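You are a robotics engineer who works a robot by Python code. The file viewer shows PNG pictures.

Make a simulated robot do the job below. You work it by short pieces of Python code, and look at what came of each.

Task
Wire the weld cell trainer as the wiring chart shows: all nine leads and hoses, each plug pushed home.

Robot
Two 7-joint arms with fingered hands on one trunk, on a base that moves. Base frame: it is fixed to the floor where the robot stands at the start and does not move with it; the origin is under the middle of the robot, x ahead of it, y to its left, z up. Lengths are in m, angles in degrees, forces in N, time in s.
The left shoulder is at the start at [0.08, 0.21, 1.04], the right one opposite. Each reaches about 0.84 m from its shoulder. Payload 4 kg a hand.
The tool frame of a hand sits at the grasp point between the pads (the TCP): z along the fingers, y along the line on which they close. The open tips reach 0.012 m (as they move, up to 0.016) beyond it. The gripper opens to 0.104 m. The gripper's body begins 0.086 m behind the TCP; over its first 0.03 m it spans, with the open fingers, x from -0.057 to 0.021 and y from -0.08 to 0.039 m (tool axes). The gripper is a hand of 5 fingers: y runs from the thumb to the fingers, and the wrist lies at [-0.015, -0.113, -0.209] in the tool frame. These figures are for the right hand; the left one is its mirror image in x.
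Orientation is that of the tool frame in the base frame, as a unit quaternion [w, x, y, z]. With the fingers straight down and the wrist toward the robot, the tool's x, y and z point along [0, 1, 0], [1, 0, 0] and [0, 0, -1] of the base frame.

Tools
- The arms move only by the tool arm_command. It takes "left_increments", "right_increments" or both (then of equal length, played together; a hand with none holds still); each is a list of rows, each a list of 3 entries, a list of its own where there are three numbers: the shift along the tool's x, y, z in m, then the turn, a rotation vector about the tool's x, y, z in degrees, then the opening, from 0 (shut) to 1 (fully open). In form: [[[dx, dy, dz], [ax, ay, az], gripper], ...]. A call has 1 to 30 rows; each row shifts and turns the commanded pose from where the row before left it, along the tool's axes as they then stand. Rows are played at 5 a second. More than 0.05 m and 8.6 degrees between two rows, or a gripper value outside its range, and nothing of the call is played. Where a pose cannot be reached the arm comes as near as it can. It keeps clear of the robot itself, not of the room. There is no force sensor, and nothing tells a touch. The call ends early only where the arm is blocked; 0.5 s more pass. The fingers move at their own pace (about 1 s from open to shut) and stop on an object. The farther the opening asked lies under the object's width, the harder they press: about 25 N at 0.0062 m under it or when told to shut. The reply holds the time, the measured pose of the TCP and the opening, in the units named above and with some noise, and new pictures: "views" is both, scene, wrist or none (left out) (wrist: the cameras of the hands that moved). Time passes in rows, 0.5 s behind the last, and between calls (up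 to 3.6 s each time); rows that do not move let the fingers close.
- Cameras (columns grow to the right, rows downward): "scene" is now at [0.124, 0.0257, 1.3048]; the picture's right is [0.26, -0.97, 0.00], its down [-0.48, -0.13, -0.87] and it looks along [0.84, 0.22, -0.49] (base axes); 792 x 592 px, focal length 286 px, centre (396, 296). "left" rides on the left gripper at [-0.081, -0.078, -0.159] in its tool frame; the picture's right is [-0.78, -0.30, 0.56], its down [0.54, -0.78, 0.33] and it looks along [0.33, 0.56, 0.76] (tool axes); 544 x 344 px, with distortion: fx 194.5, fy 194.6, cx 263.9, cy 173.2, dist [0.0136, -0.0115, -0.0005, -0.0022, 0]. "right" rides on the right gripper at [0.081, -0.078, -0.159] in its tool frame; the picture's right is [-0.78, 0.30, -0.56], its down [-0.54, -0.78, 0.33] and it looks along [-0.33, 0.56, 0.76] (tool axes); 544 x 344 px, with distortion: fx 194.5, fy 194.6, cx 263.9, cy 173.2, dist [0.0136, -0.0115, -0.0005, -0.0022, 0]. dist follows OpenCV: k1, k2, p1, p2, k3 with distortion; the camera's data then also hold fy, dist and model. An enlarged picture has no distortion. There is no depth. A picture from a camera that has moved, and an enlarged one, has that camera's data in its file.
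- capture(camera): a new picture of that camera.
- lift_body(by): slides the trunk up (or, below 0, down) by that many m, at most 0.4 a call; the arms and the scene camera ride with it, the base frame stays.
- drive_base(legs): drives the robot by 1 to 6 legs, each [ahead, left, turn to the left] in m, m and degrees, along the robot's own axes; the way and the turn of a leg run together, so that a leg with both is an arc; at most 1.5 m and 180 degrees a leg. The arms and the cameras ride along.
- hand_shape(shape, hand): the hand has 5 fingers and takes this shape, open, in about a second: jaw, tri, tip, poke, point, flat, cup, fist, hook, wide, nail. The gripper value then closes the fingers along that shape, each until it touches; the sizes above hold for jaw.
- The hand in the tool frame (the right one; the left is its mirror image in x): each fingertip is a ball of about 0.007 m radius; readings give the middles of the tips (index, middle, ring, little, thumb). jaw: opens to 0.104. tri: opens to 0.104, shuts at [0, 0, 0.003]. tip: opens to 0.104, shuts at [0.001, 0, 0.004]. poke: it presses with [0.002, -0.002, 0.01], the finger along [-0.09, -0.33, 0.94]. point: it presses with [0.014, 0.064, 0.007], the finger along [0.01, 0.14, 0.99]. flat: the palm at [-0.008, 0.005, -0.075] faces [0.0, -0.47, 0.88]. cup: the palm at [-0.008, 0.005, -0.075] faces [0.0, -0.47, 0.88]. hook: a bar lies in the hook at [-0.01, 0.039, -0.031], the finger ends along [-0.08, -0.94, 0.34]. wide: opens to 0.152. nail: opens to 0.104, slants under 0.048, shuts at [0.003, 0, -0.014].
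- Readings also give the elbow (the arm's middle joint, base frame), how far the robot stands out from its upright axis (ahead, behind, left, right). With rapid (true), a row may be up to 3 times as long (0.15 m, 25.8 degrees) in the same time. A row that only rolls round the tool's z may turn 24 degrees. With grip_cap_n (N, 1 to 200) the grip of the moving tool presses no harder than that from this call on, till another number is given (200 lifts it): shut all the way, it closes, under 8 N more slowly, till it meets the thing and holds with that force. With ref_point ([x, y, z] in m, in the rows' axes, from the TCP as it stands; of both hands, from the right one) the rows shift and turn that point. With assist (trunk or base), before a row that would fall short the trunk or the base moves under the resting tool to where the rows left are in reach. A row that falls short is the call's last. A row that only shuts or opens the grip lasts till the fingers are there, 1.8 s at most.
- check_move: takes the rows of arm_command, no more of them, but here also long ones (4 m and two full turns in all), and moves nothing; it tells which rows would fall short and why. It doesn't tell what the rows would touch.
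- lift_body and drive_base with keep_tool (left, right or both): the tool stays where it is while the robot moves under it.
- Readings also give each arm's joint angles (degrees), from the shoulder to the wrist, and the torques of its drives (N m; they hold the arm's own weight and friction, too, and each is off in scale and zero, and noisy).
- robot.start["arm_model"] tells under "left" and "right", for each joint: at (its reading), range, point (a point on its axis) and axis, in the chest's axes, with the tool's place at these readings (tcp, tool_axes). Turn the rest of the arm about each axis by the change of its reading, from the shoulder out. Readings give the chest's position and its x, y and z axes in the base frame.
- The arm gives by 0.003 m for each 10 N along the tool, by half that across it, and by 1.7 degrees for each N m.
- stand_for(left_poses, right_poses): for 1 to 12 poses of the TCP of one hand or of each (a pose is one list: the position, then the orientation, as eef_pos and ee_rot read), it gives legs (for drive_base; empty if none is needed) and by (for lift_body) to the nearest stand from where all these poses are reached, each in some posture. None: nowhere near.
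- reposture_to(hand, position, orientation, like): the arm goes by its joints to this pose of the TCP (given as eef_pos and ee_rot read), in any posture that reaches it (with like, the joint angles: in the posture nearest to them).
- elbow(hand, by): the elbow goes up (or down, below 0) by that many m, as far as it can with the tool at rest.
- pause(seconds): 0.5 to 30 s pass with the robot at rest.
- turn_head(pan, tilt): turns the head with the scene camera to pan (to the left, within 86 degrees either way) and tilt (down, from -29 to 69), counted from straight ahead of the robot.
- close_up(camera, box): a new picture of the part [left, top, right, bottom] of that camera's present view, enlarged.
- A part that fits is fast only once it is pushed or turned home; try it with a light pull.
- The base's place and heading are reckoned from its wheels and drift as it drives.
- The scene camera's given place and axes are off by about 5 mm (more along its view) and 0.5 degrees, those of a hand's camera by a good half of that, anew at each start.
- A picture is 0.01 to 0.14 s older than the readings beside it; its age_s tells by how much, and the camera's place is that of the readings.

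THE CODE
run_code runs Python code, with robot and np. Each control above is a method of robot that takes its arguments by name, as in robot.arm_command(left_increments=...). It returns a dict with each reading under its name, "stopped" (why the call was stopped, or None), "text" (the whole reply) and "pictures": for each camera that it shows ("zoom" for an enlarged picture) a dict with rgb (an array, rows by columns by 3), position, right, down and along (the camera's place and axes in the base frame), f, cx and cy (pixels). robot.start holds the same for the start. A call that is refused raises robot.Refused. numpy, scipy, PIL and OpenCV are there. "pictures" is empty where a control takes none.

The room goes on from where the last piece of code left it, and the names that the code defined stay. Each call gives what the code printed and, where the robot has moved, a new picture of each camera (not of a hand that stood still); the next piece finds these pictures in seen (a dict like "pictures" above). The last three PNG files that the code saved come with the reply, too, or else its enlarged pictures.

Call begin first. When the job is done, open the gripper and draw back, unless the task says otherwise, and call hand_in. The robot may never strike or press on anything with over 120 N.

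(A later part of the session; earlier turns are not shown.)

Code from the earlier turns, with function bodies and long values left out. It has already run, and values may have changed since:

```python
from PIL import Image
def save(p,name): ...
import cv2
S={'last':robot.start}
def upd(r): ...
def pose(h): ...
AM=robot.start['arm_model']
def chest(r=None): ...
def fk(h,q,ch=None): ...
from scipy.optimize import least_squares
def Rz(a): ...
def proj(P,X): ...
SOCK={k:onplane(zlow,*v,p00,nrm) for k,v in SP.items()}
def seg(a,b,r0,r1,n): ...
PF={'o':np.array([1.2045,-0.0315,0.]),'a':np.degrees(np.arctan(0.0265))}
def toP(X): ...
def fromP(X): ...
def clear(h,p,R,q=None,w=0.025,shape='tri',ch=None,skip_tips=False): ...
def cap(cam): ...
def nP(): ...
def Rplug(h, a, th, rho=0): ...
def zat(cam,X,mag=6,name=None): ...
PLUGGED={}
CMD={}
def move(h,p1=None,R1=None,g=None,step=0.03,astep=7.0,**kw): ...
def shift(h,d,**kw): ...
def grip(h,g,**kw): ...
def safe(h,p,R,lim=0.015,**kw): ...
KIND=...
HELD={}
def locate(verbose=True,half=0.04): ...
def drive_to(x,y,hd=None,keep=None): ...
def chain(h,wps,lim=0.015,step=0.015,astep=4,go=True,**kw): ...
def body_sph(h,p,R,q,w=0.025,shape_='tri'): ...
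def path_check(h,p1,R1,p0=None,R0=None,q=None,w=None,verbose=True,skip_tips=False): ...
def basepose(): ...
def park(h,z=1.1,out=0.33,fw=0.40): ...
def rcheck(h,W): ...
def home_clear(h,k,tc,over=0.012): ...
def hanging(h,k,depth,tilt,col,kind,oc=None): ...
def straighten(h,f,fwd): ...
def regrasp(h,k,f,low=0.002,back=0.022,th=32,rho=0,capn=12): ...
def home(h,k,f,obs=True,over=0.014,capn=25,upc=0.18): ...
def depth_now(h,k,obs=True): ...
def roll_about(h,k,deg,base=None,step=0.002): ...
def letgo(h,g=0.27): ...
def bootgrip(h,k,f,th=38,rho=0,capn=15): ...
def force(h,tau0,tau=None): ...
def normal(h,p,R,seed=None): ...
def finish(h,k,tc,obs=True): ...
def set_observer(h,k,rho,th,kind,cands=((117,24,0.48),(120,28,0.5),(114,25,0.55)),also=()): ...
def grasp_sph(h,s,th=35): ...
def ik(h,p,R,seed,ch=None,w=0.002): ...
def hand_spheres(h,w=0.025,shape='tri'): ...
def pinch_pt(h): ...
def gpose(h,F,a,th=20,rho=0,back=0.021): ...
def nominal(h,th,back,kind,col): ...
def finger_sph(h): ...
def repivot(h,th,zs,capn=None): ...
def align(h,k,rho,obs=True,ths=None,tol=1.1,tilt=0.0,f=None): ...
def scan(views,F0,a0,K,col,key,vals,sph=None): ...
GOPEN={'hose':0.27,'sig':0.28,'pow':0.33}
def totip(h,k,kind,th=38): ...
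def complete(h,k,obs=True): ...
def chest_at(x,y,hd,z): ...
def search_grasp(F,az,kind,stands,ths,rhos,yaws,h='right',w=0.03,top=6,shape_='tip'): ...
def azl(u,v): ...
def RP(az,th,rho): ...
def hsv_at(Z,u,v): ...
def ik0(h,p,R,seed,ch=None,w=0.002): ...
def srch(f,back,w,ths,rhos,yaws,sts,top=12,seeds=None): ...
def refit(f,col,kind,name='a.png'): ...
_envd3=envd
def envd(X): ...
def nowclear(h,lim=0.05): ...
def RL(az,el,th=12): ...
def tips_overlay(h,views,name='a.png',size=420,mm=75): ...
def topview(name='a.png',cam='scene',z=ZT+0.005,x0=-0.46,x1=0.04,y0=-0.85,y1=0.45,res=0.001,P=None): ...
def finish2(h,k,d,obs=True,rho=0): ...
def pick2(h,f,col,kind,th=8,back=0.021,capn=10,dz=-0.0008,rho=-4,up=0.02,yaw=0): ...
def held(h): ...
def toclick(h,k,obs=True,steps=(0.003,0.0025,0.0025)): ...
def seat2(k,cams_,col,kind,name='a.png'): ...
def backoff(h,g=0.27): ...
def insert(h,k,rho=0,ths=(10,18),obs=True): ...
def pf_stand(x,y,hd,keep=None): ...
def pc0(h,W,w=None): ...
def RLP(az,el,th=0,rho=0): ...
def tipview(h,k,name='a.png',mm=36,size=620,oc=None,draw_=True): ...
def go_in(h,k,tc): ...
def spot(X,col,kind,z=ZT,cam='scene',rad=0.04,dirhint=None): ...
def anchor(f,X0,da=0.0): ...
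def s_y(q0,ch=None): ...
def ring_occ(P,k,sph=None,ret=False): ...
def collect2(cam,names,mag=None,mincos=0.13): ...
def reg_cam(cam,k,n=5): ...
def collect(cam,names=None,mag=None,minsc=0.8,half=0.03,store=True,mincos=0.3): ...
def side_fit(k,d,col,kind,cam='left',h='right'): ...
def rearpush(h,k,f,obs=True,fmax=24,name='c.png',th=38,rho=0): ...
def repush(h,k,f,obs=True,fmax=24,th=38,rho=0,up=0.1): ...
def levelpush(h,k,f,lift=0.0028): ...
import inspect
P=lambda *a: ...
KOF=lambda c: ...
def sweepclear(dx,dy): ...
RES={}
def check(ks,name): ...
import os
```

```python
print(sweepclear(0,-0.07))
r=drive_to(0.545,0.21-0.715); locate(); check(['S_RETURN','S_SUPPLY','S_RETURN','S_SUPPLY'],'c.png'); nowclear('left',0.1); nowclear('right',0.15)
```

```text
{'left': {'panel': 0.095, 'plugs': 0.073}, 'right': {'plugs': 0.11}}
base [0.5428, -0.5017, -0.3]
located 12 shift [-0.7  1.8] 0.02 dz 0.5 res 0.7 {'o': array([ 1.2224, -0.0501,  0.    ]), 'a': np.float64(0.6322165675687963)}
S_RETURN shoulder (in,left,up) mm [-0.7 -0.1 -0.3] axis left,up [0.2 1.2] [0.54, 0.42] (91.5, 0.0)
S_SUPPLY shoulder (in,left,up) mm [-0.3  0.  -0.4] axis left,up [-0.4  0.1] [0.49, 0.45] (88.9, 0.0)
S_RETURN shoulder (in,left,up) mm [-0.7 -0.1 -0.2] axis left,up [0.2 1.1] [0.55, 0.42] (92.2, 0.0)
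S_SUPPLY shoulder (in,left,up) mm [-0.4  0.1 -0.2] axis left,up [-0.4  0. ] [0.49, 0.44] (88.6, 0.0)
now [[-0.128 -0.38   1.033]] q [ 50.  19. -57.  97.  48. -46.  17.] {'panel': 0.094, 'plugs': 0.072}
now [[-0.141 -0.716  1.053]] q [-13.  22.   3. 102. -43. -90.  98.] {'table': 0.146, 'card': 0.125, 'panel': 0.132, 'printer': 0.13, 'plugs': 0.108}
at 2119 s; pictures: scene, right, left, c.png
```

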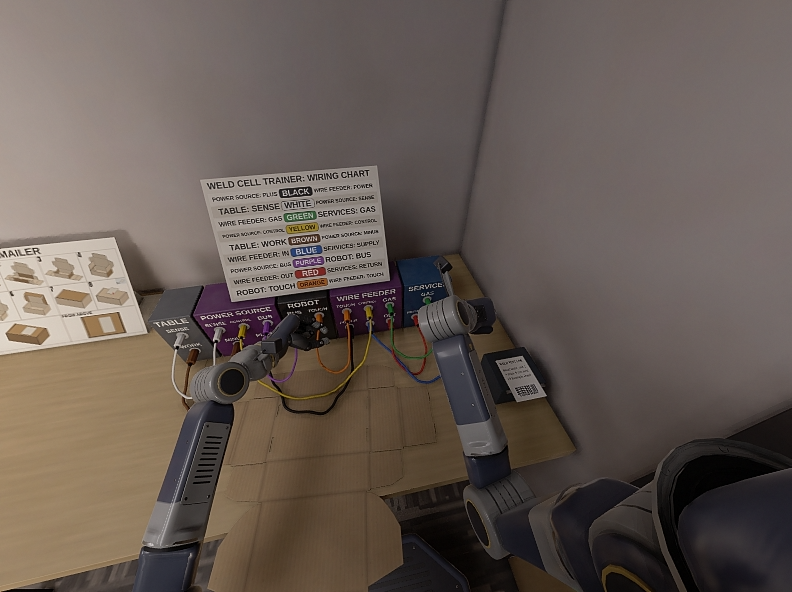

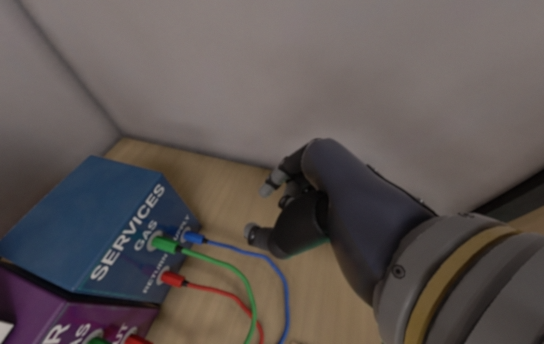

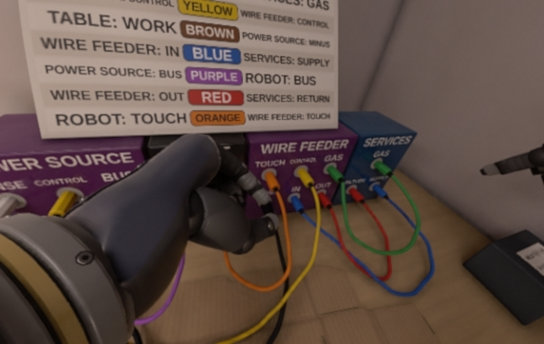

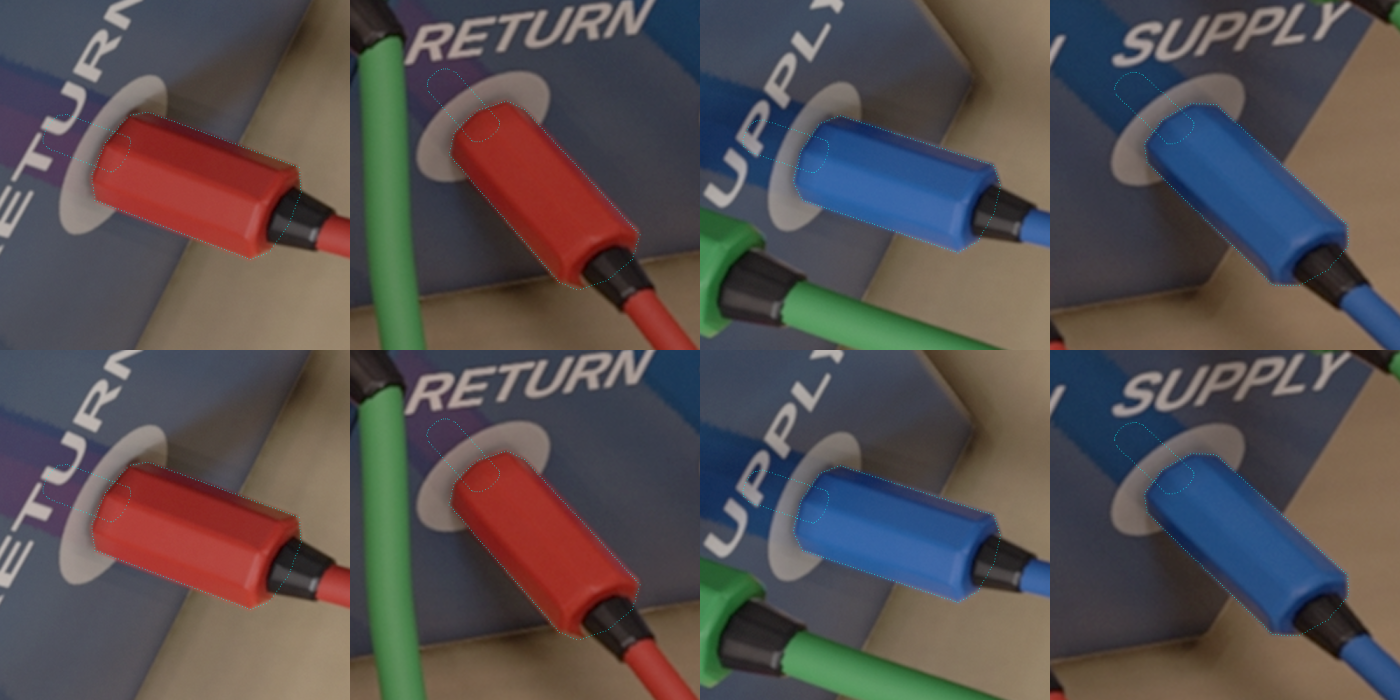

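```python
print(KIND['hose'])
p,R=pose('right'); c=cap('right'); print(toP(c['position']))
tgt=np.array(fromP([-0.085,-0.705,1.04])).reshape(-1)
Rn=Rplug('right',nP(),30,0)
cpos=tgt+Rn@np.array([0.081,-0.078,-0.159]); print(toP(cpos))
print(path_check('right',tgt,Rn,CMD['right'][0],CMD['right'][1],None))
```

```text
{'L': 0.0335, 'D': 0.0147, 'l': 0.0147, 'r': 0.003, 'e': 0.5}
[[-0.1755 -0.6355  1.2322]]
[[-0.0944 -0.627   1.2182]]
q [-11.  35.   1.  82. -42. -93.  98.] err 0.0000 {}
(array([-11.0459,  34.8107,   0.6697,  82.3014, -41.714 , -92.8088,  97.9653]), np.float64(9.250731062397073e-06), 0.061)
at 2119 s; pictures: none, as the robot has not moved
```

```python
tgt=np.array(fromP([-0.07,-0.735,1.045])).reshape(-1); Rn=Rplug('right',nP(),17,0)
print(toP(tgt+Rn@np.array([0.081,-0.078,-0.159])))
print(path_check('right',tgt,Rn,CMD['right'][0],CMD['right'][1],None))
r=safe('right',tgt,Rn,lim=0.02,step=0.02); r=upd(robot.pause(seconds=0.6)); nowclear('right',0.1)
ims=[]
for kk in ('S_RETURN','S_SUPPLY'):
    Z=zat('right',SOCK[kk]-nP()*0.004,6); cc=proj(Z,SOCK[kk]-nP()*0.004)[0]; d=(SOCK[kk]-Z['position'])@Z['along']; sz=600; s_=sz/(0.04*Z['f']/d)
    A=np.array([[s_,0,sz/2-s_*cc[0]],[0,s_,sz/2-s_*cc[1]]]); im=cv2.warpAffine(Z['rgb'],A,(sz,sz),flags=cv2.INTER_CUBIC); ims.append(np.clip(im*1.4,0,255).astype(np.uint8))
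Image.fromarray(np.hstack(ims)).save('a.png')
```

```text
[[-0.039  -0.657   1.2207]]
q [ -7.  46.   2.  69. -41. -98.  88.] err 0.0000 {}
(array([ -7.193 ,  46.2611,   2.4202,  68.948 , -40.5067, -98.4581,  87.5341]), np.float64(1.9422193566092975e-05), 0.062)
now [[-0.071 -0.735  1.046]] q [ -8.  46.   5.  70. -42. -98.  86.] {'panel': 0.063, 'plugs': 0.071}
at 2122 s; pictures: scene, right, a.png
```

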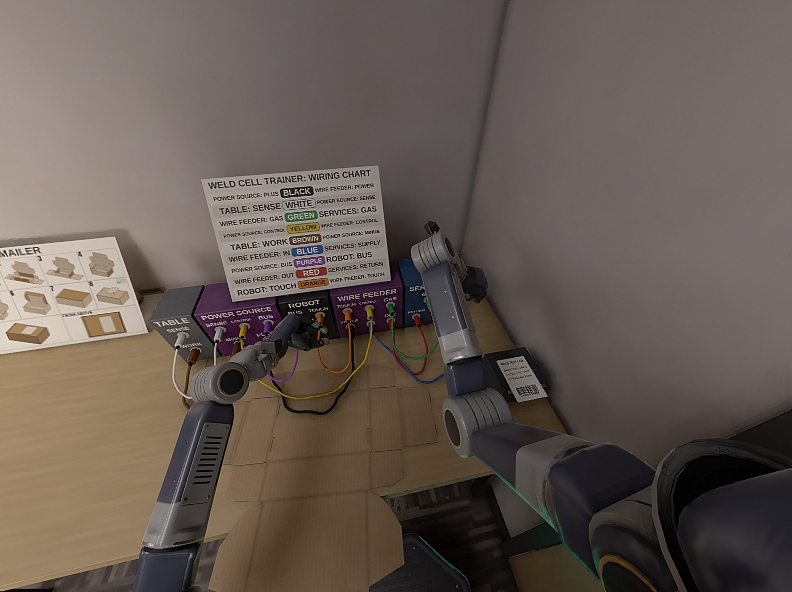

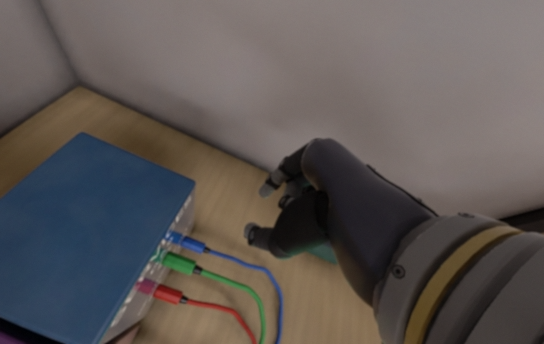

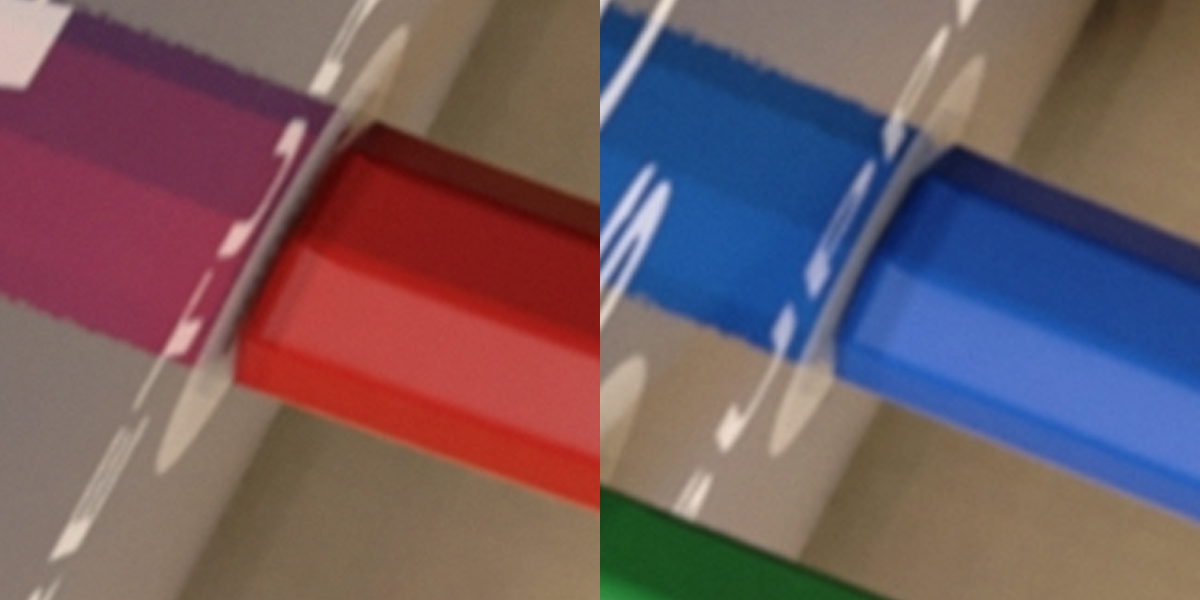

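```python
from scipy.interpolate import CubicSpline
from scipy.ndimage import distance_transform_edt, map_coordinates
r=safe('right',np.array(fromP([-0.13,-0.70,1.06])).reshape(-1),Rplug('right',nP(),30,0),lim=0.02,step=0.02); r=upd(robot.pause(seconds=0.6))
Xc=np.array(fromP([-0.09,-0.615,0.93])).reshape(-1)
VS=[zat('right',Xc,1.8),zat('left',Xc,2.5),zat('scene',Xc,5)]
def gmask(im):
    hsv=cv2.cvtColor(im,cv2.COLOR_RGB2HSV); return (hsv[...,0]>45)&(hsv[...,0]<80)&(hsv[...,1]>80)&(hsv[...,2]>40)
Image.fromarray(np.hstack([cv2.resize(np.where(gmask(v['rgb'])[...,None],np.array([0,255,0],np.uint8),v['rgb']),(600,int(600*v['rgb'].shape[0]/v['rgb'].shape[1])))[:379] for v in VS])).save('a.png')
```

```text
at 2124 s; pictures: scene, right, a.png
```

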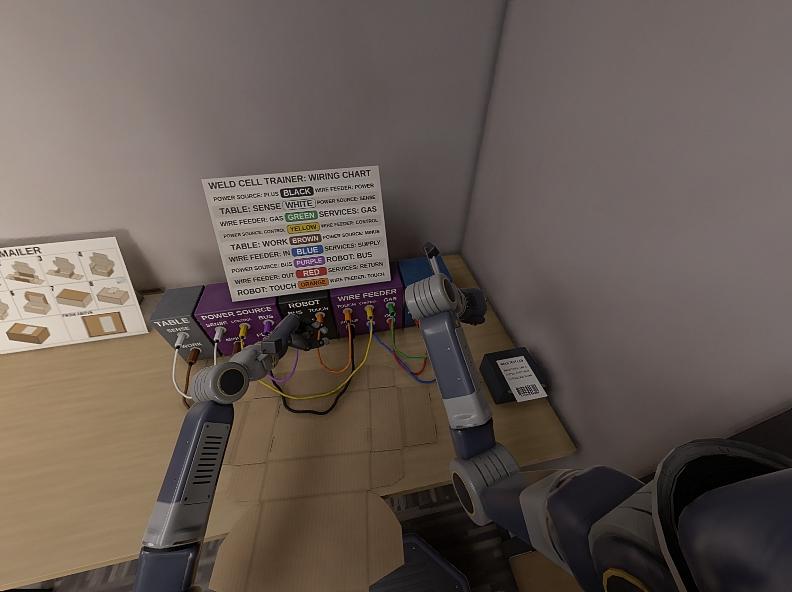

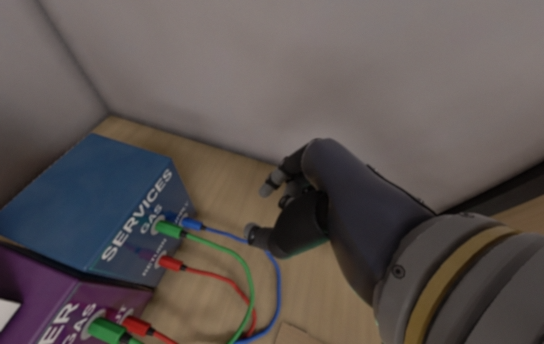

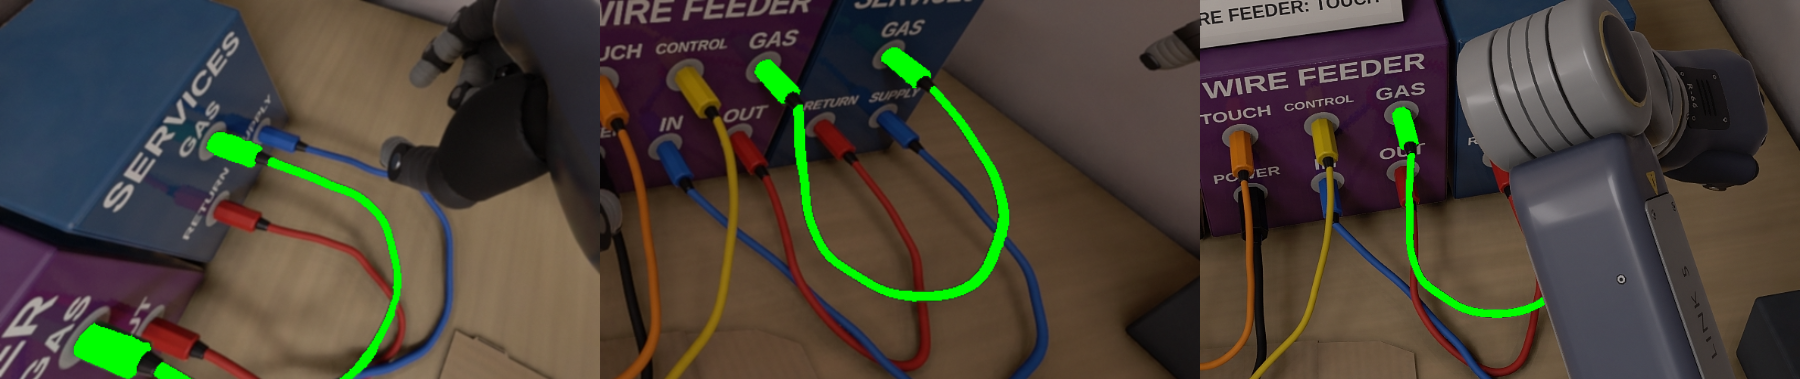

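```python
DT=[distance_transform_edt(~gmask(v['rgb'])) for v in VS]
A0=np.array([-0.042,-0.668,0.969]); B0=np.array([-0.042,-0.556,0.969])
def curve(x,n=80):
    C=np.r_[[A0],x.reshape(-1,3),[B0]]; t=np.linspace(0,1,len(C)); return CubicSpline(t,C,bc_type='natural')(np.linspace(0,1,n))
def resid(x):
    Q=curve(x); X=fromP(Q); out=[]
    for v,D in zip(VS,DT):
        uv=proj(v,X); H,W=D.shape; ins=(uv[:,0]>0)&(uv[:,0]<W-1)&(uv[:,1]>0)&(uv[:,1]<H-1)
        dd=map_coordinates(D,[np.clip(uv[:,1],0,H-1),np.clip(uv[:,0],0,W-1)],order=1)*((X-v['position'])@v['along'])/v['f']*1000
        if v is VS[2]: ins&=Q[:,1]>-0.635
        out.append(np.where(ins,dd,0))
    sl=np.linalg.norm(np.diff(Q,axis=0),axis=1); out.append((sl-sl.mean())*1500); out.append(np.diff(Q,2,axis=0).ravel()*800)
    return np.concatenate(out)
x0=np.array([[-0.08,-0.67,0.955],[-0.115,-0.66,0.935],[-0.135,-0.63,0.915],[-0.135,-0.595,0.905],[-0.11,-0.565,0.91],[-0.075,-0.556,0.935]]).ravel()
so=least_squares(resid,x0,x_scale=0.01,loss='soft_l1'); GH=curve(so.x); print(GH[::6].round(3), np.abs(so.fun[:240]).mean(), np.abs(so.fun[:240]).max())
ims=[]
for v in VS:
    im=v['rgb'].copy()
    for u in proj(v,fromP(GH)): cv2.circle(im,(int(u[0]),int(u[1])),1,(255,255,255),-1)
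    ims.append(cv2.resize(im,(600,int(600*im.shape[0]/im.shape[1])))[:379])
Image.fromarray(np.hstack(ims)).save('a.png')
```

```text
[[-0.042 -0.668  0.969]
 [-0.066 -0.672  0.963]
 [-0.09  -0.673  0.955]
 [-0.113 -0.67   0.945]
 [-0.132 -0.659  0.933]
 [-0.146 -0.642  0.921]
 [-0.153 -0.62   0.911]
 [-0.152 -0.596  0.905]
 [-0.141 -0.574  0.904]
 [-0.123 -0.557  0.908]
 [-0.102 -0.549  0.917]
 [-0.081 -0.548  0.932]
 [-0.062 -0.551  0.948]
 [-0.045 -0.555  0.966]] 0.02233598635975536 1.5373105219901106
at 2124 s; pictures: a.png
```

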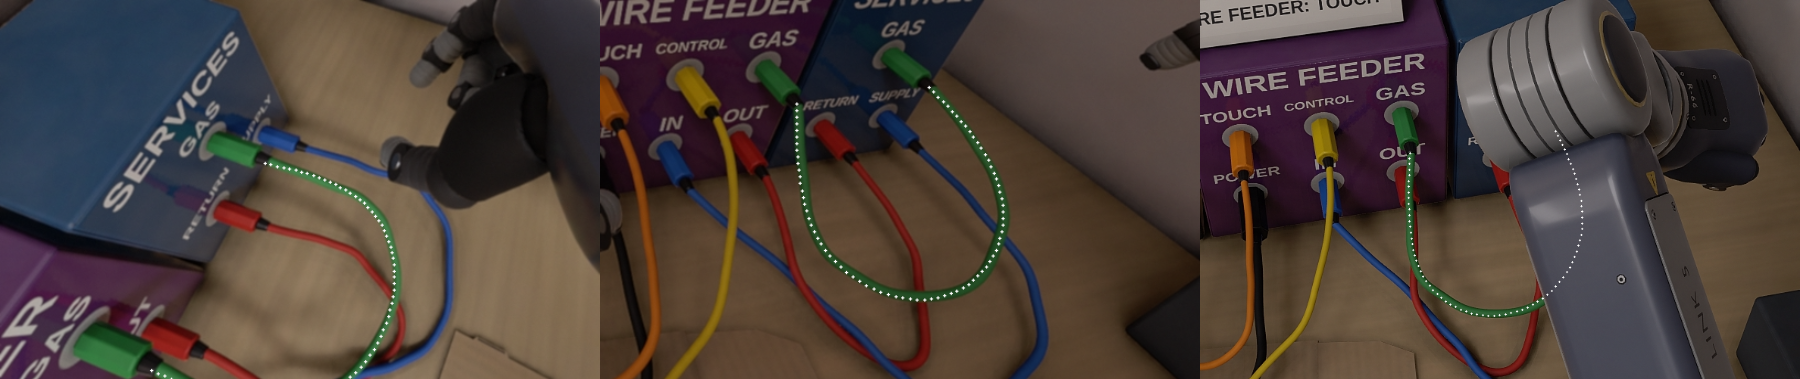

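```python
kk='S_RETURN'; K=KIND['hose']; Cc=SOCK[kk]-(K['L']+0.0102)*nP()
GX=fromP(GH); 
def hoseclr(p,R,w):
    s=hand_spheres('right',w,'tip'); X=p+s[:,:3]@R.T
    return float((np.linalg.norm(X[:,None]-GX[None],axis=2)-s[:,3:4]-0.003).min())
sv=PLUGGED.pop(kk); out=[]
for th in (20,28,38,46):
    for rho in (0,-15,-25,-35,-45):
        for yaw in (-20,0,20):
            Rg=Rplug('right',Rz(yaw)@nP(),th,rho); pg=Cc-Rg@[0.001,0,0.0035]
            hc=min(hoseclr(pg,Rg,0.022),hoseclr(pg+nP()*0.006,Rg,0.004)); c=clear('right',pg+nP()*0.004,Rg,None,0.015,'tip')
            q,e,_=ik('right',pg,Rg,[-11,35,1,82,-42,-93,98])
            out.append((round(min(hc,c['plugs'],c['panel']),4),th,rho,yaw,round(hc,4),c['plugs'],c['panel'],c['table'],round(e,4),q.round(0)))
PLUGGED[kk]=sv
for o in sorted(out,key=lambda o:-o[0])[:16]: print(o)
```

```text
(0.0061, 46, -15, -20, 0.0061, 0.015, 0.029, 0.039, np.float64(0.0002), array([-25.,  55., -10.,   7., -57., -85., 167.]))
(0.006, 28, -25, 0, 0.0079, 0.006, 0.018, 0.037, np.float64(0.0001), array([-22.,  47., -12.,  24., -59., -85., 136.]))
(0.0056, 38, -35, 0, 0.0056, 0.012, 0.033, 0.035, np.float64(0.0001), array([-24.,  45., -18.,  18., -68., -84., 148.]))
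(0.0051, 20, -45, 20, 0.0051, 0.006, 0.03, 0.033, np.float64(0.0001), array([-21.,  40., -21.,  25., -72., -82., 130.]))
(0.005, 38, -15, -20, 0.0052, 0.005, 0.012, 0.04, np.float64(0.0017), array([-25.,  60.,  -8.,   3., -54., -86., 161.]))
(0.0044, 38, 0, -20, 0.0044, 0.014, 0.029, 0.043, np.float64(0.0001), array([-21.,  47.,  -2.,  33., -50., -85., 152.]))
(0.0025, 46, 0, -20, 0.0025, 0.018, 0.029, 0.041, np.float64(0.0001), array([-22.,  43.,  -5.,  34., -54., -83., 160.]))
(0.0019, 28, -45, 20, 0.0019, 0.015, 0.03, 0.033, np.float64(0.0), array([-17.,  34., -23.,  33., -77., -77., 134.]))
(0.0011, 28, 0, -20, 0.0011, 0.008, 0.029, 0.043, np.float64(0.0001), array([-20.,  53.,   0.,  26., -45., -87., 144.]))
(0.0009, 38, -25, 0, 0.0009, 0.009, 0.033, 0.037, np.float64(0.0001), array([-21.,  39., -14.,  33., -64., -81., 142.]))
(0.0004, 20, -35, 20, 0.0004, 0.01, 0.029, 0.035, np.float64(0.0), array([-18.,  36., -17.,  38., -67., -78., 121.]))
(-0.0, 28, -15, 0, 0.0028, -0.0, 0.026, 0.04, np.float64(0.0), array([-20.,  43.,  -8.,  37., -54., -82., 130.]))
(-0.0003, 28, -35, 0, -0.0003, 0.008, 0.018, 0.035, np.float64(0.0013), array([-26.,  55., -15.,   3., -62., -85., 145.]))
(-0.0011, 46, -35, 0, -0.0011, 0.014, 0.033, 0.035, np.float64(0.0001), array([-21.,  39., -21.,  24., -73., -82., 154.]))
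(-0.0015, 20, -25, 20, -0.0015, 0.001, 0.029, 0.038, np.float64(0.0), array([-17.,  35., -13.,  47., -59., -75., 113.]))
(-0.0023, 20, 0, -20, -0.0023, -0.0, 0.028, 0.043, np.float64(0.0001), array([-18.,  60.,   2.,  16., -42., -87., 139.]))
at 2124 s; pictures: none, as the robot has not moved
```

```python
print(GOPEN, chest()[0], S['last']['right_elbow'] if 'right_elbow' in S['last'] else list(S['last'].keys()))
sv=PLUGGED.pop(kk); out=[]
for th in (28,31,34,37,40):
    for rho in (-22,-26,-30,-34):
        for yaw in (-8,-4,0,4):
            Rg=Rplug('right',Rz(yaw)@nP(),th,rho); pg=Cc-Rg@[0.001,0,0.0035]
            hc=min(hoseclr(pg,Rg,0.02),hoseclr(pg+nP()*0.006,Rg,0.004)); c=clear('right',pg+nP()*0.004,Rg,None,0.015,'tip')
            out.append((round(min(hc,c['plugs'],c['panel']),4),th,rho,yaw,round(hc,4),c['plugs'],c['panel'],c['table']))
PLUGGED[kk]=sv
for o in sorted(out,key=lambda o:-o[0])[:8]: print(o)
```

```text
{'hose': 0.27, 'sig': 0.28, 'pow': 0.33} [ 0.544 -0.502  1.316] [0.7468, -0.6801, 1.0444]
(0.0085, 37, -22, -8, 0.0085, 0.01, 0.027, 0.038)
(0.0077, 34, -30, 0, 0.0077, 0.009, 0.033, 0.036)
(0.0076, 34, -22, -8, 0.0076, 0.009, 0.018, 0.038)
(0.0074, 34, -26, -4, 0.0074, 0.009, 0.027, 0.037)
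(0.0072, 34, -22, -4, 0.0072, 0.008, 0.028, 0.038)
(0.007, 28, -26, 0, 0.008, 0.007, 0.018, 0.037)
(0.007, 31, -22, -4, 0.0095, 0.007, 0.019, 0.038)
(0.007, 31, -26, 0, 0.0079, 0.007, 0.028, 0.037)
at 2124 s; pictures: none, as the robot has not moved
```

```python
f0=seat2('S_RETURN',['right','left'],'red','hose',name=None); x,n,e=reg_cam('right','S_RETURN'); print('bias',x[:3]*1000,n,e)
r=shift('left',[-0.06,0.06,0.1],step=0.03); r=park('left',z=1.2,out=0.33)
r=shift('right',[-0.02,0,0.04],step=0.02)
Rg=Rplug('right',Rz(-4)@nP(),34,-26); pg=Cc-Rg@[0.001,0,0.0035]
c0,C0=chest()
for dz in (0,-0.05,-0.1):
    for dy in (0,0.05,0.1):
        q,e,a=ik('right',pg,Rg,[-20,40,-10,40,-60,-85,140],ch=(c0+[0,dy,dz],C0)); cl=clear('right',pg,Rg,q,0.015,'tip',ch=(c0+[0,dy,dz],C0))
        print(dz,dy,q.round(0),round(e,4),{a:b for a,b in cl.items() if b<0.09})
sv=PLUGGED.pop(kk); out=[]
for ex in np.arange(-1.0,0.01,0.2):
    for ey in np.arange(0,0.81,0.2):
        u=Rz(PF['a'])@np.array([ex,ey,1.]); u/=np.linalg.norm(u); m=[]
        for t in np.arange(0.008,0.13,0.008):
            c=clear('right',pg+u*t,Rg,None,0.021,'tip'); m.append(min(hoseclr(pg+u*t,Rg,0.021),c['plugs'],c['panel']))
        out.append((round(min(m),4),round(ex,1),round(ey,1)))
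PLUGGED[kk]=sv; print(sorted(out,reverse=True)[:6]); print(AM['right']['range'])
```

```text
S_RETURN shoulder (in,left,up) mm [-0.7 -0.2 -0.6] axis left,up [0.2 0.5] [0.51, 0.41] (87.2, 0.0)
bias [0.7543 2.8437 1.0191] 5 0.6690195537055743
0 0 [-24.  48. -11.  20. -63. -85. 144.] 0.0 {'table': 0.037, 'card': 0.05, 'panel': 0.031, 'chart': 0.061, 'plugs': -0.004}
0 0.05 [-17.  41. -11.  31. -64. -82. 139.] 0.0 {'table': 0.037, 'card': 0.05, 'panel': 0.031, 'chart': 0.061, 'plugs': -0.004}
0 0.1 [-10.  37. -11.  37. -66. -77. 135.] 0.0 {'table': 0.037, 'card': 0.05, 'panel': 0.031, 'chart': 0.061, 'plugs': -0.004}
-0.05 0 [-22.  44. -11.  36. -62. -89. 133.] 0.0 {'table': 0.037, 'card': 0.05, 'panel': 0.031, 'chart': 0.061, 'plugs': -0.004}
-0.05 0.05 [-16.  39. -11.  44. -64. -86. 128.] 0.0 {'table': 0.037, 'card': 0.05, 'panel': 0.031, 'chart': 0.061, 'plugs': -0.004}
-0.05 0.1 [-10.  36. -10.  49. -65. -81. 125.] 0.0 {'table': 0.037, 'card': 0.05, 'panel': 0.031, 'chart': 0.061, 'plugs': -0.004}
-0.1 0 [-21.  44. -11.  46. -63. -93. 124.] 0.0 {'table': 0.037, 'card': 0.05, 'panel': 0.031, 'chart': 0.061, 'plugs': -0.004}
-0.1 0.05 [-15.  40. -11.  53. -64. -89. 120.] 0.0 {'table': 0.037, 'card': 0.05, 'panel': 0.031, 'chart': 0.061, 'plugs': -0.004}
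-0.1 0.1 [ -9.  36. -10.  58. -64. -84. 116.] 0.0 {'table': 0.037, 'card': 0.05, 'panel': 0.031, 'chart': 0.061, 'plugs': -0.004}
[(0.007, np.float64(-0.4), np.float64(0.2)), (0.0064, np.float64(-0.8), np.float64(0.4)), (0.0059, np.float64(-0.6), np.float64(0.4)), (0.0056, np.float64(-0.6), np.float64(0.2)), (0.0052, np.float64(-1.0), np.float64(0.6)), (0.0052, np.float64(-1.0), np.float64(0.4))]
[[-107.0, 107.0], [-66.0, 124.0], [-147.0, 147.0], [2.0, 147.0], [-164.0, 164.0], [-115.0, 115.0], [-172.0, 172.0]]
at 2129 s; pictures: scene, right, left, 5855_zoom.png, 5856_zoom.png, 5857_zoom.png
```

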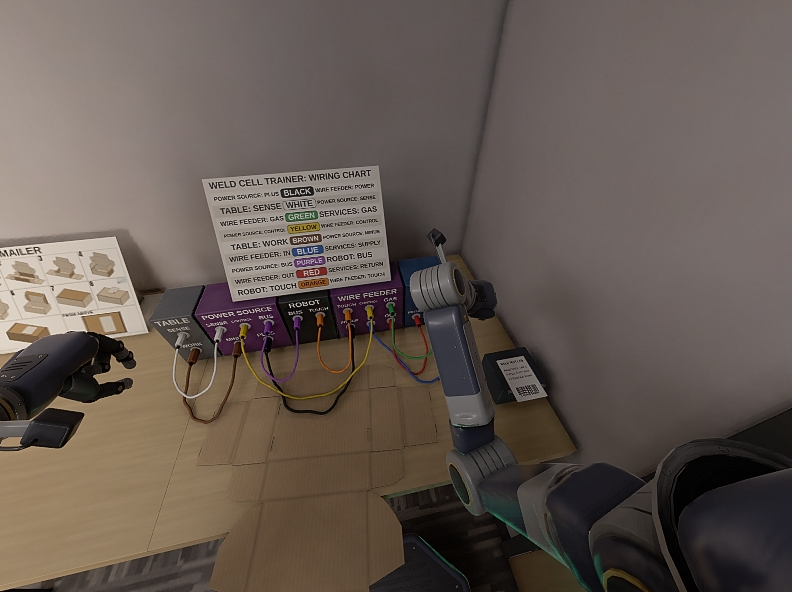

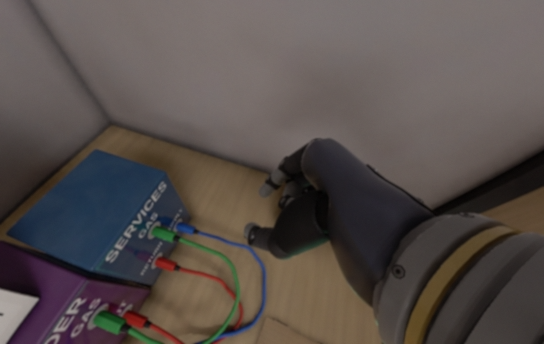

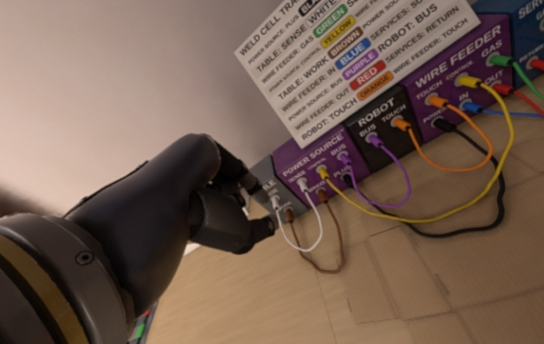

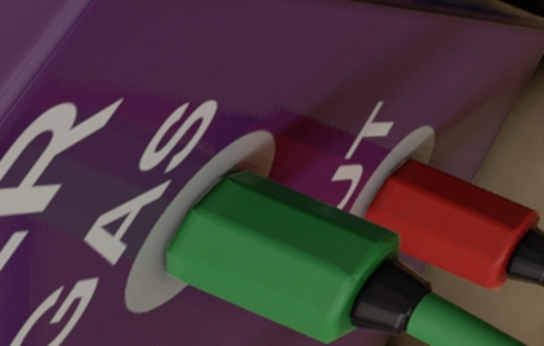

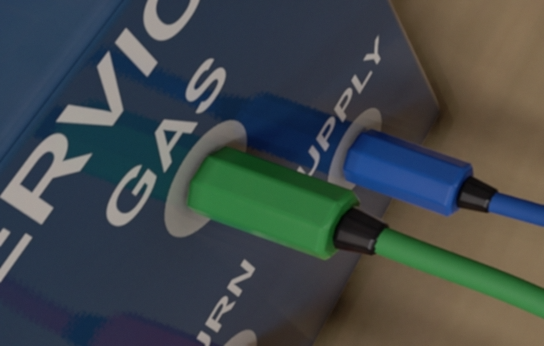

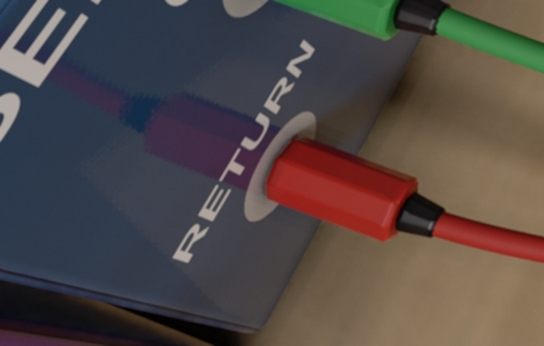

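```python
r=drive_to(0.55,-0.42); locate()
h='right'; k='S_RETURN'; HELD[h]=('hose','red'); print(S['last']['right_shape']); r=grip(h,0.22); print(S['last']['right_grip_width'])
GX=fromP(GH); Cc=SOCK[k]-(K['L']+0.0102)*nP(); Rg=Rplug('right',Rz(-4)@nP(),34,-26); pg=Cc-Rg@[0.001,0,0.0035]
u=Rz(PF['a'])@np.array([-0.4,0.2,1.]); u/=np.linalg.norm(u)
wps=[(pg+u*0.19,Rg),(pg+u*0.12,Rg)]; chain(h,wps,go=False)
r=chain(h,wps,lim=0.012,step=0.02,astep=5); r=upd(robot.pause(seconds=0.5))
x,n,e=reg_cam('right',k); print('bias',x[:3]*1000,np.degrees(x[3:]),n,e); nowclear(h,0.1); save(zat('right',Cc+u*0.03,2.2),'a.png')
```

```text
base [0.5468, -0.4225, -0.7]
located 10 shift [ 0.8 -3.4] -0.05 dz 0.6 res 0.5 {'o': array([ 1.2231, -0.0534,  0.    ]), 'a': np.float64(0.5841440269489574)}
tip
0.0223
q [ -17.   30.  -11.   82.  -67. -100.  103.] err 0.0000 {}
q [-15.  29. -10.  70. -66. -92. 113.] err 0.0000 {'plugs': 0.05}
bias [-0.3682 -0.6745 -0.2815] [ 0.0229  0.0045 -0.044 ] 5 0.74916965919819
now [[-0.09  -0.612  1.011]] q [-17.  28.  -7.  71. -67. -91. 113.] {'panel': 0.08, 'plugs': 0.049}
at 2136 s; pictures: scene, right, left, a.png
```

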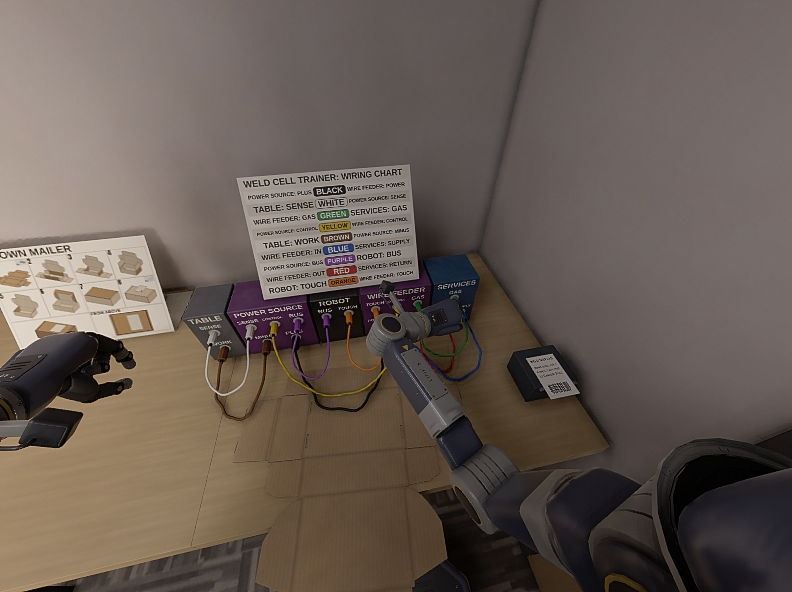

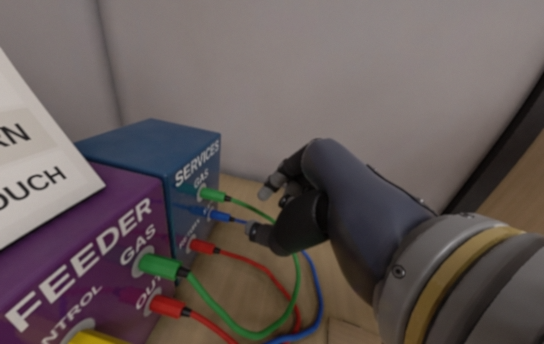

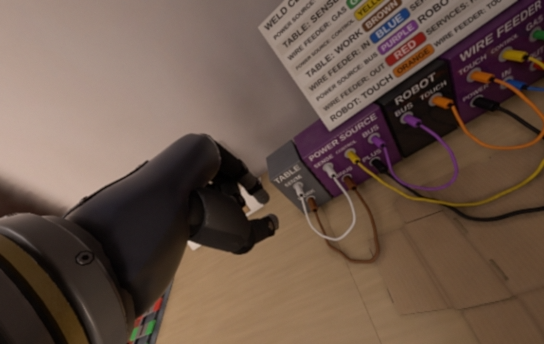

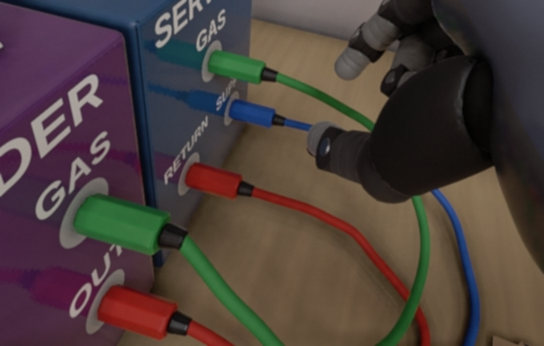

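```python
def ymask(im):
    hsv=cv2.cvtColor(im,cv2.COLOR_RGB2HSV); return (hsv[...,0]>21)&(hsv[...,0]<33)&(hsv[...,1]>170)&(hsv[...,2]>70)
Xy=np.array(fromP([-0.12,-0.46,0.93])).reshape(-1)
V2=[VS[1],VS[2],zat('left',Xy,3)]; offs=[np.array([-0.0007,0.0033,0])]*2+[np.zeros(3)]
DY=[distance_transform_edt(~ymask(v['rgb'])) for v in V2]
Y0=np.array([-0.044,-0.494,0.969])
def ycurve(x,n=50):
    C=np.r_[[Y0],x.reshape(-1,3)]; t=np.linspace(0,1,len(C)); return CubicSpline(t,C,bc_type='natural')(np.linspace(0,1,n))
def yres(x):
    Q=ycurve(x); out=[]
    for v,D,o in zip(V2,DY,offs):
        X=fromP(Q)+o; uv=proj(v,X); H,W=D.shape; ins=(uv[:,0]>0)&(uv[:,0]<W-1)&(uv[:,1]>0)&(uv[:,1]<H-1)
        dd=map_coordinates(D,[np.clip(uv[:,1],0,H-1),np.clip(uv[:,0],0,W-1)],order=1)*((X-v['position'])@v['along'])/v['f']*1000
        out.append(np.where(ins,dd,0))
    sl=np.linalg.norm(np.diff(Q,axis=0),axis=1); out.append((sl-0.2/49)*1500); out.append(np.diff(Q,2,axis=0).ravel()*800)
    return np.concatenate(out)
so=least_squares(yres,np.array([[-0.09,-0.485,0.955],[-0.13,-0.465,0.935],[-0.16,-0.43,0.91],[-0.18,-0.39,0.89]]).ravel(),x_scale=0.01,loss='soft_l1'); YH=ycurve(so.x); print(YH[::6].round(3),np.abs(so.fun[:150]).max())
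ims=[]
for v,o in zip(V2,offs):
    im=v['rgb'].copy()
    for uu in proj(v,fromP(YH)+o): cv2.circle(im,(int(uu[0]),int(uu[1])),1,(255,255,255),-1)
    ims.append(cv2.resize(im,(600,int(600*im.shape[0]/im.shape[1])))[:379])
Image.fromarray(np.hstack(ims)).save('a.png')
q=ik(h,pg,Rg,S['last']['right_joint angles'])[0]; B=body_sph(h,pg+nP()*0.004,Rg,q); B=np.array(B); print(B.shape)
print('yellow gap',(np.linalg.norm(B[:,None,:3]-fromP(YH)[None],axis=2)-B[:,3:4]-0.003).min(),'green gap',(np.linalg.norm(B[:,None,:3]-GX[None],axis=2)-B[:,3:4]-0.003).min())
```

```text
[[-0.044 -0.494  0.969]
 [-0.068 -0.491  0.965]
 [-0.09  -0.486  0.958]
 [-0.109 -0.479  0.943]
 [-0.126 -0.469  0.926]
 [-0.14  -0.454  0.912]
 [-0.153 -0.437  0.901]
 [-0.162 -0.418  0.889]
 [-0.169 -0.398  0.876]] 1.7628228018396452
(75, 4)
yellow gap 0.01038898324884176 green gap 0.004785958422514573
at 2136 s; pictures: a.png
```

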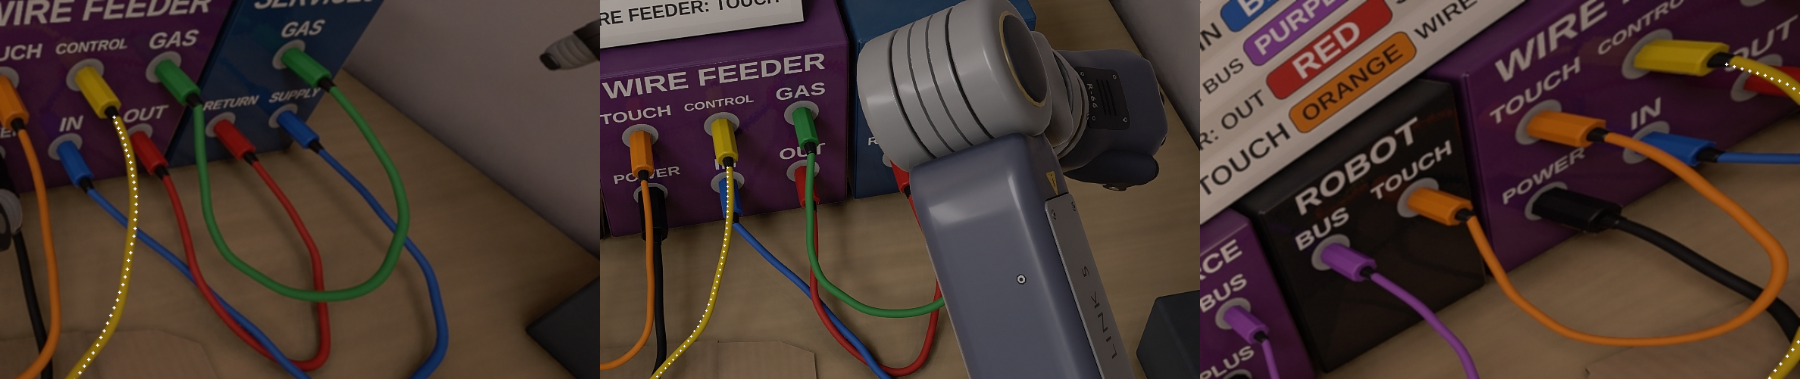

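```python
sv=PLUGGED.pop(k)
tau_a=np.array(S['last'][h+'_joint torques'])
r=safe(h,pg+u*0.03,Rg,lim=0.005,step=0.01); r=upd(robot.pause(seconds=0.5)); PLUGGED[k]=sv
print('landed',(pose(h)[0]-pg-u*0.03)*1000); nowclear(h,0.07)
x,n,e=reg_cam('right',k); print('bias',x[:3]*1000,np.degrees(x[3:]),n,e); save(zat('right',Cc+u*0.02,2.8),'a.png')
```

```text
landed [-1.284   0.3836  2.4085]
now [[-0.059 -0.628  0.933]] q [-15.  32.  -7.  50. -68. -82. 128.] {'table': 0.065, 'card': 0.067, 'panel': 0.049, 'plugs': 0.01}
bias [-0.2298 -1.4621 -1.0002] [-0.0208 -0.0274 -0.0073] 4 0.24272946788275043
at 2138 s; pictures: scene, right, a.png
```

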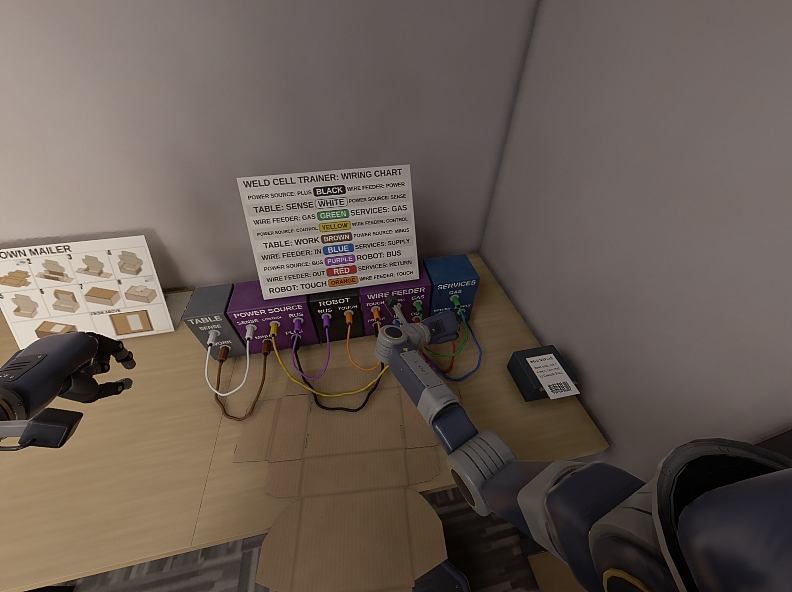

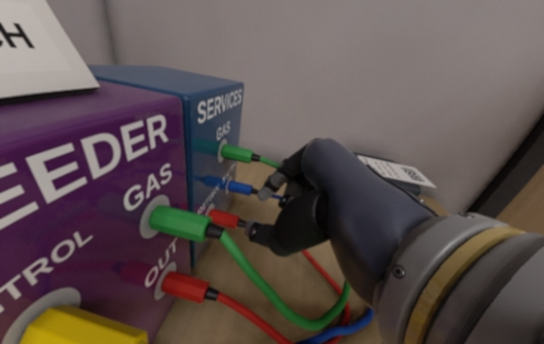

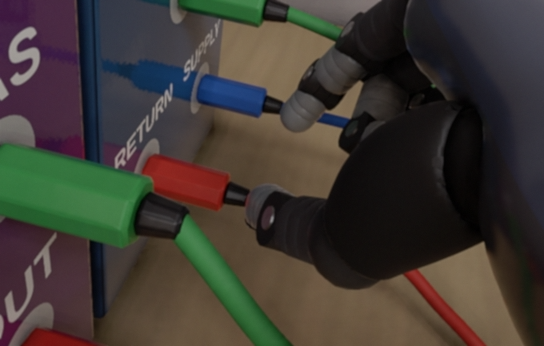

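```python
sv=PLUGGED.pop(k)
s_=hand_spheres(h,0.022,'tip'); X=pg+nP()*0.004+s_[:,:3]@Rg.T; D=envd(X)
for nm in ('plugs','panel','chart'):
    v=D[nm]-s_[:,3]; ii=np.argsort(v)[:4]; print(nm,[(s_[i].round(3).tolist(),round(v[i],3)) for i in ii])
print('cam',toP(pg+Rg@np.array([0.081,-0.078,-0.159])), 'cam sphere gaps',{a:round(float(b[-5]-0.028),3) for a,b in D.items()})
PLUGGED[k]=sv
```

```text
plugs [([0.009, 0.036, -0.032, 0.01], np.float64(0.008)), ([0.009, 0.036, -0.032, 0.01], np.float64(0.008)), ([0.009, 0.035, -0.048, 0.011], np.float64(0.01)), ([0.003, -0.04, -0.05, 0.011], np.float64(0.015))]
panel [([0.085, -0.085, -0.168, 0.028], np.float64(0.027)), ([0.0, -0.018, 0.003, 0.007], np.float64(0.033)), ([0.0, 0.018, 0.004, 0.007], np.float64(0.034)), ([0.0, -0.022, -0.006, 0.008], np.float64(0.036))]
chart [([0.085, -0.085, -0.168, 0.028], np.float64(0.057)), ([0.085, -0.085, -0.168, 0.013], np.float64(0.072)), ([0.052, -0.082, -0.166, 0.013], np.float64(0.101)), ([0.001, -0.0, -0.1, 0.018], np.float64(0.122))]
cam [[-0.0578 -0.4852  1.0287]] cam sphere gaps {'table': 0.156, 'card': 0.154, 'panel': 0.027, 'chart': 0.057, 'post': 0.147, 'wall': 0.379, 'sign': 0.691, 'printer': 0.317, 'plugs': 0.03}
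at 2138 s; pictures: none, as the robot has not moved
```

```python
pg=pg-np.array([-0.0002,-0.0012,-0.0008])*0.7+np.array([0,0,-0.0008])
r=move(h,pg+u*0.008,Rg,step=0.006); r=move(h,pg,Rg,step=0.003); r=upd(robot.pause(seconds=0.5))
print('landed',(pose(h)[0]-pg)*1000); Z=zat('right',Cc,5); save(Z,'a.png'); print(S['last']['right_fingertips'])
p,R=pose(h); ft=np.array(S['last']['right_fingertips']); print(toP(p+R@ft[0]),toP(p+R@ft[4]),toP(Cc))
```

```text
landed [ 0.3662 -1.3911  0.3346]
[[-0.0002, 0.0178, 0.004], [-0.0075, -0.0038, -0.0466], [-0.0261, -0.0065, -0.0549], [-0.0371, -0.0077, -0.0622], [-0.0002, -0.0203, 0.0032]]
[[-0.045  -0.6522  0.9087]] [[-0.0431 -0.6178  0.8923]] [[-0.0437 -0.6353  0.9016]]
at 2141 s; pictures: scene, right, a.png
```

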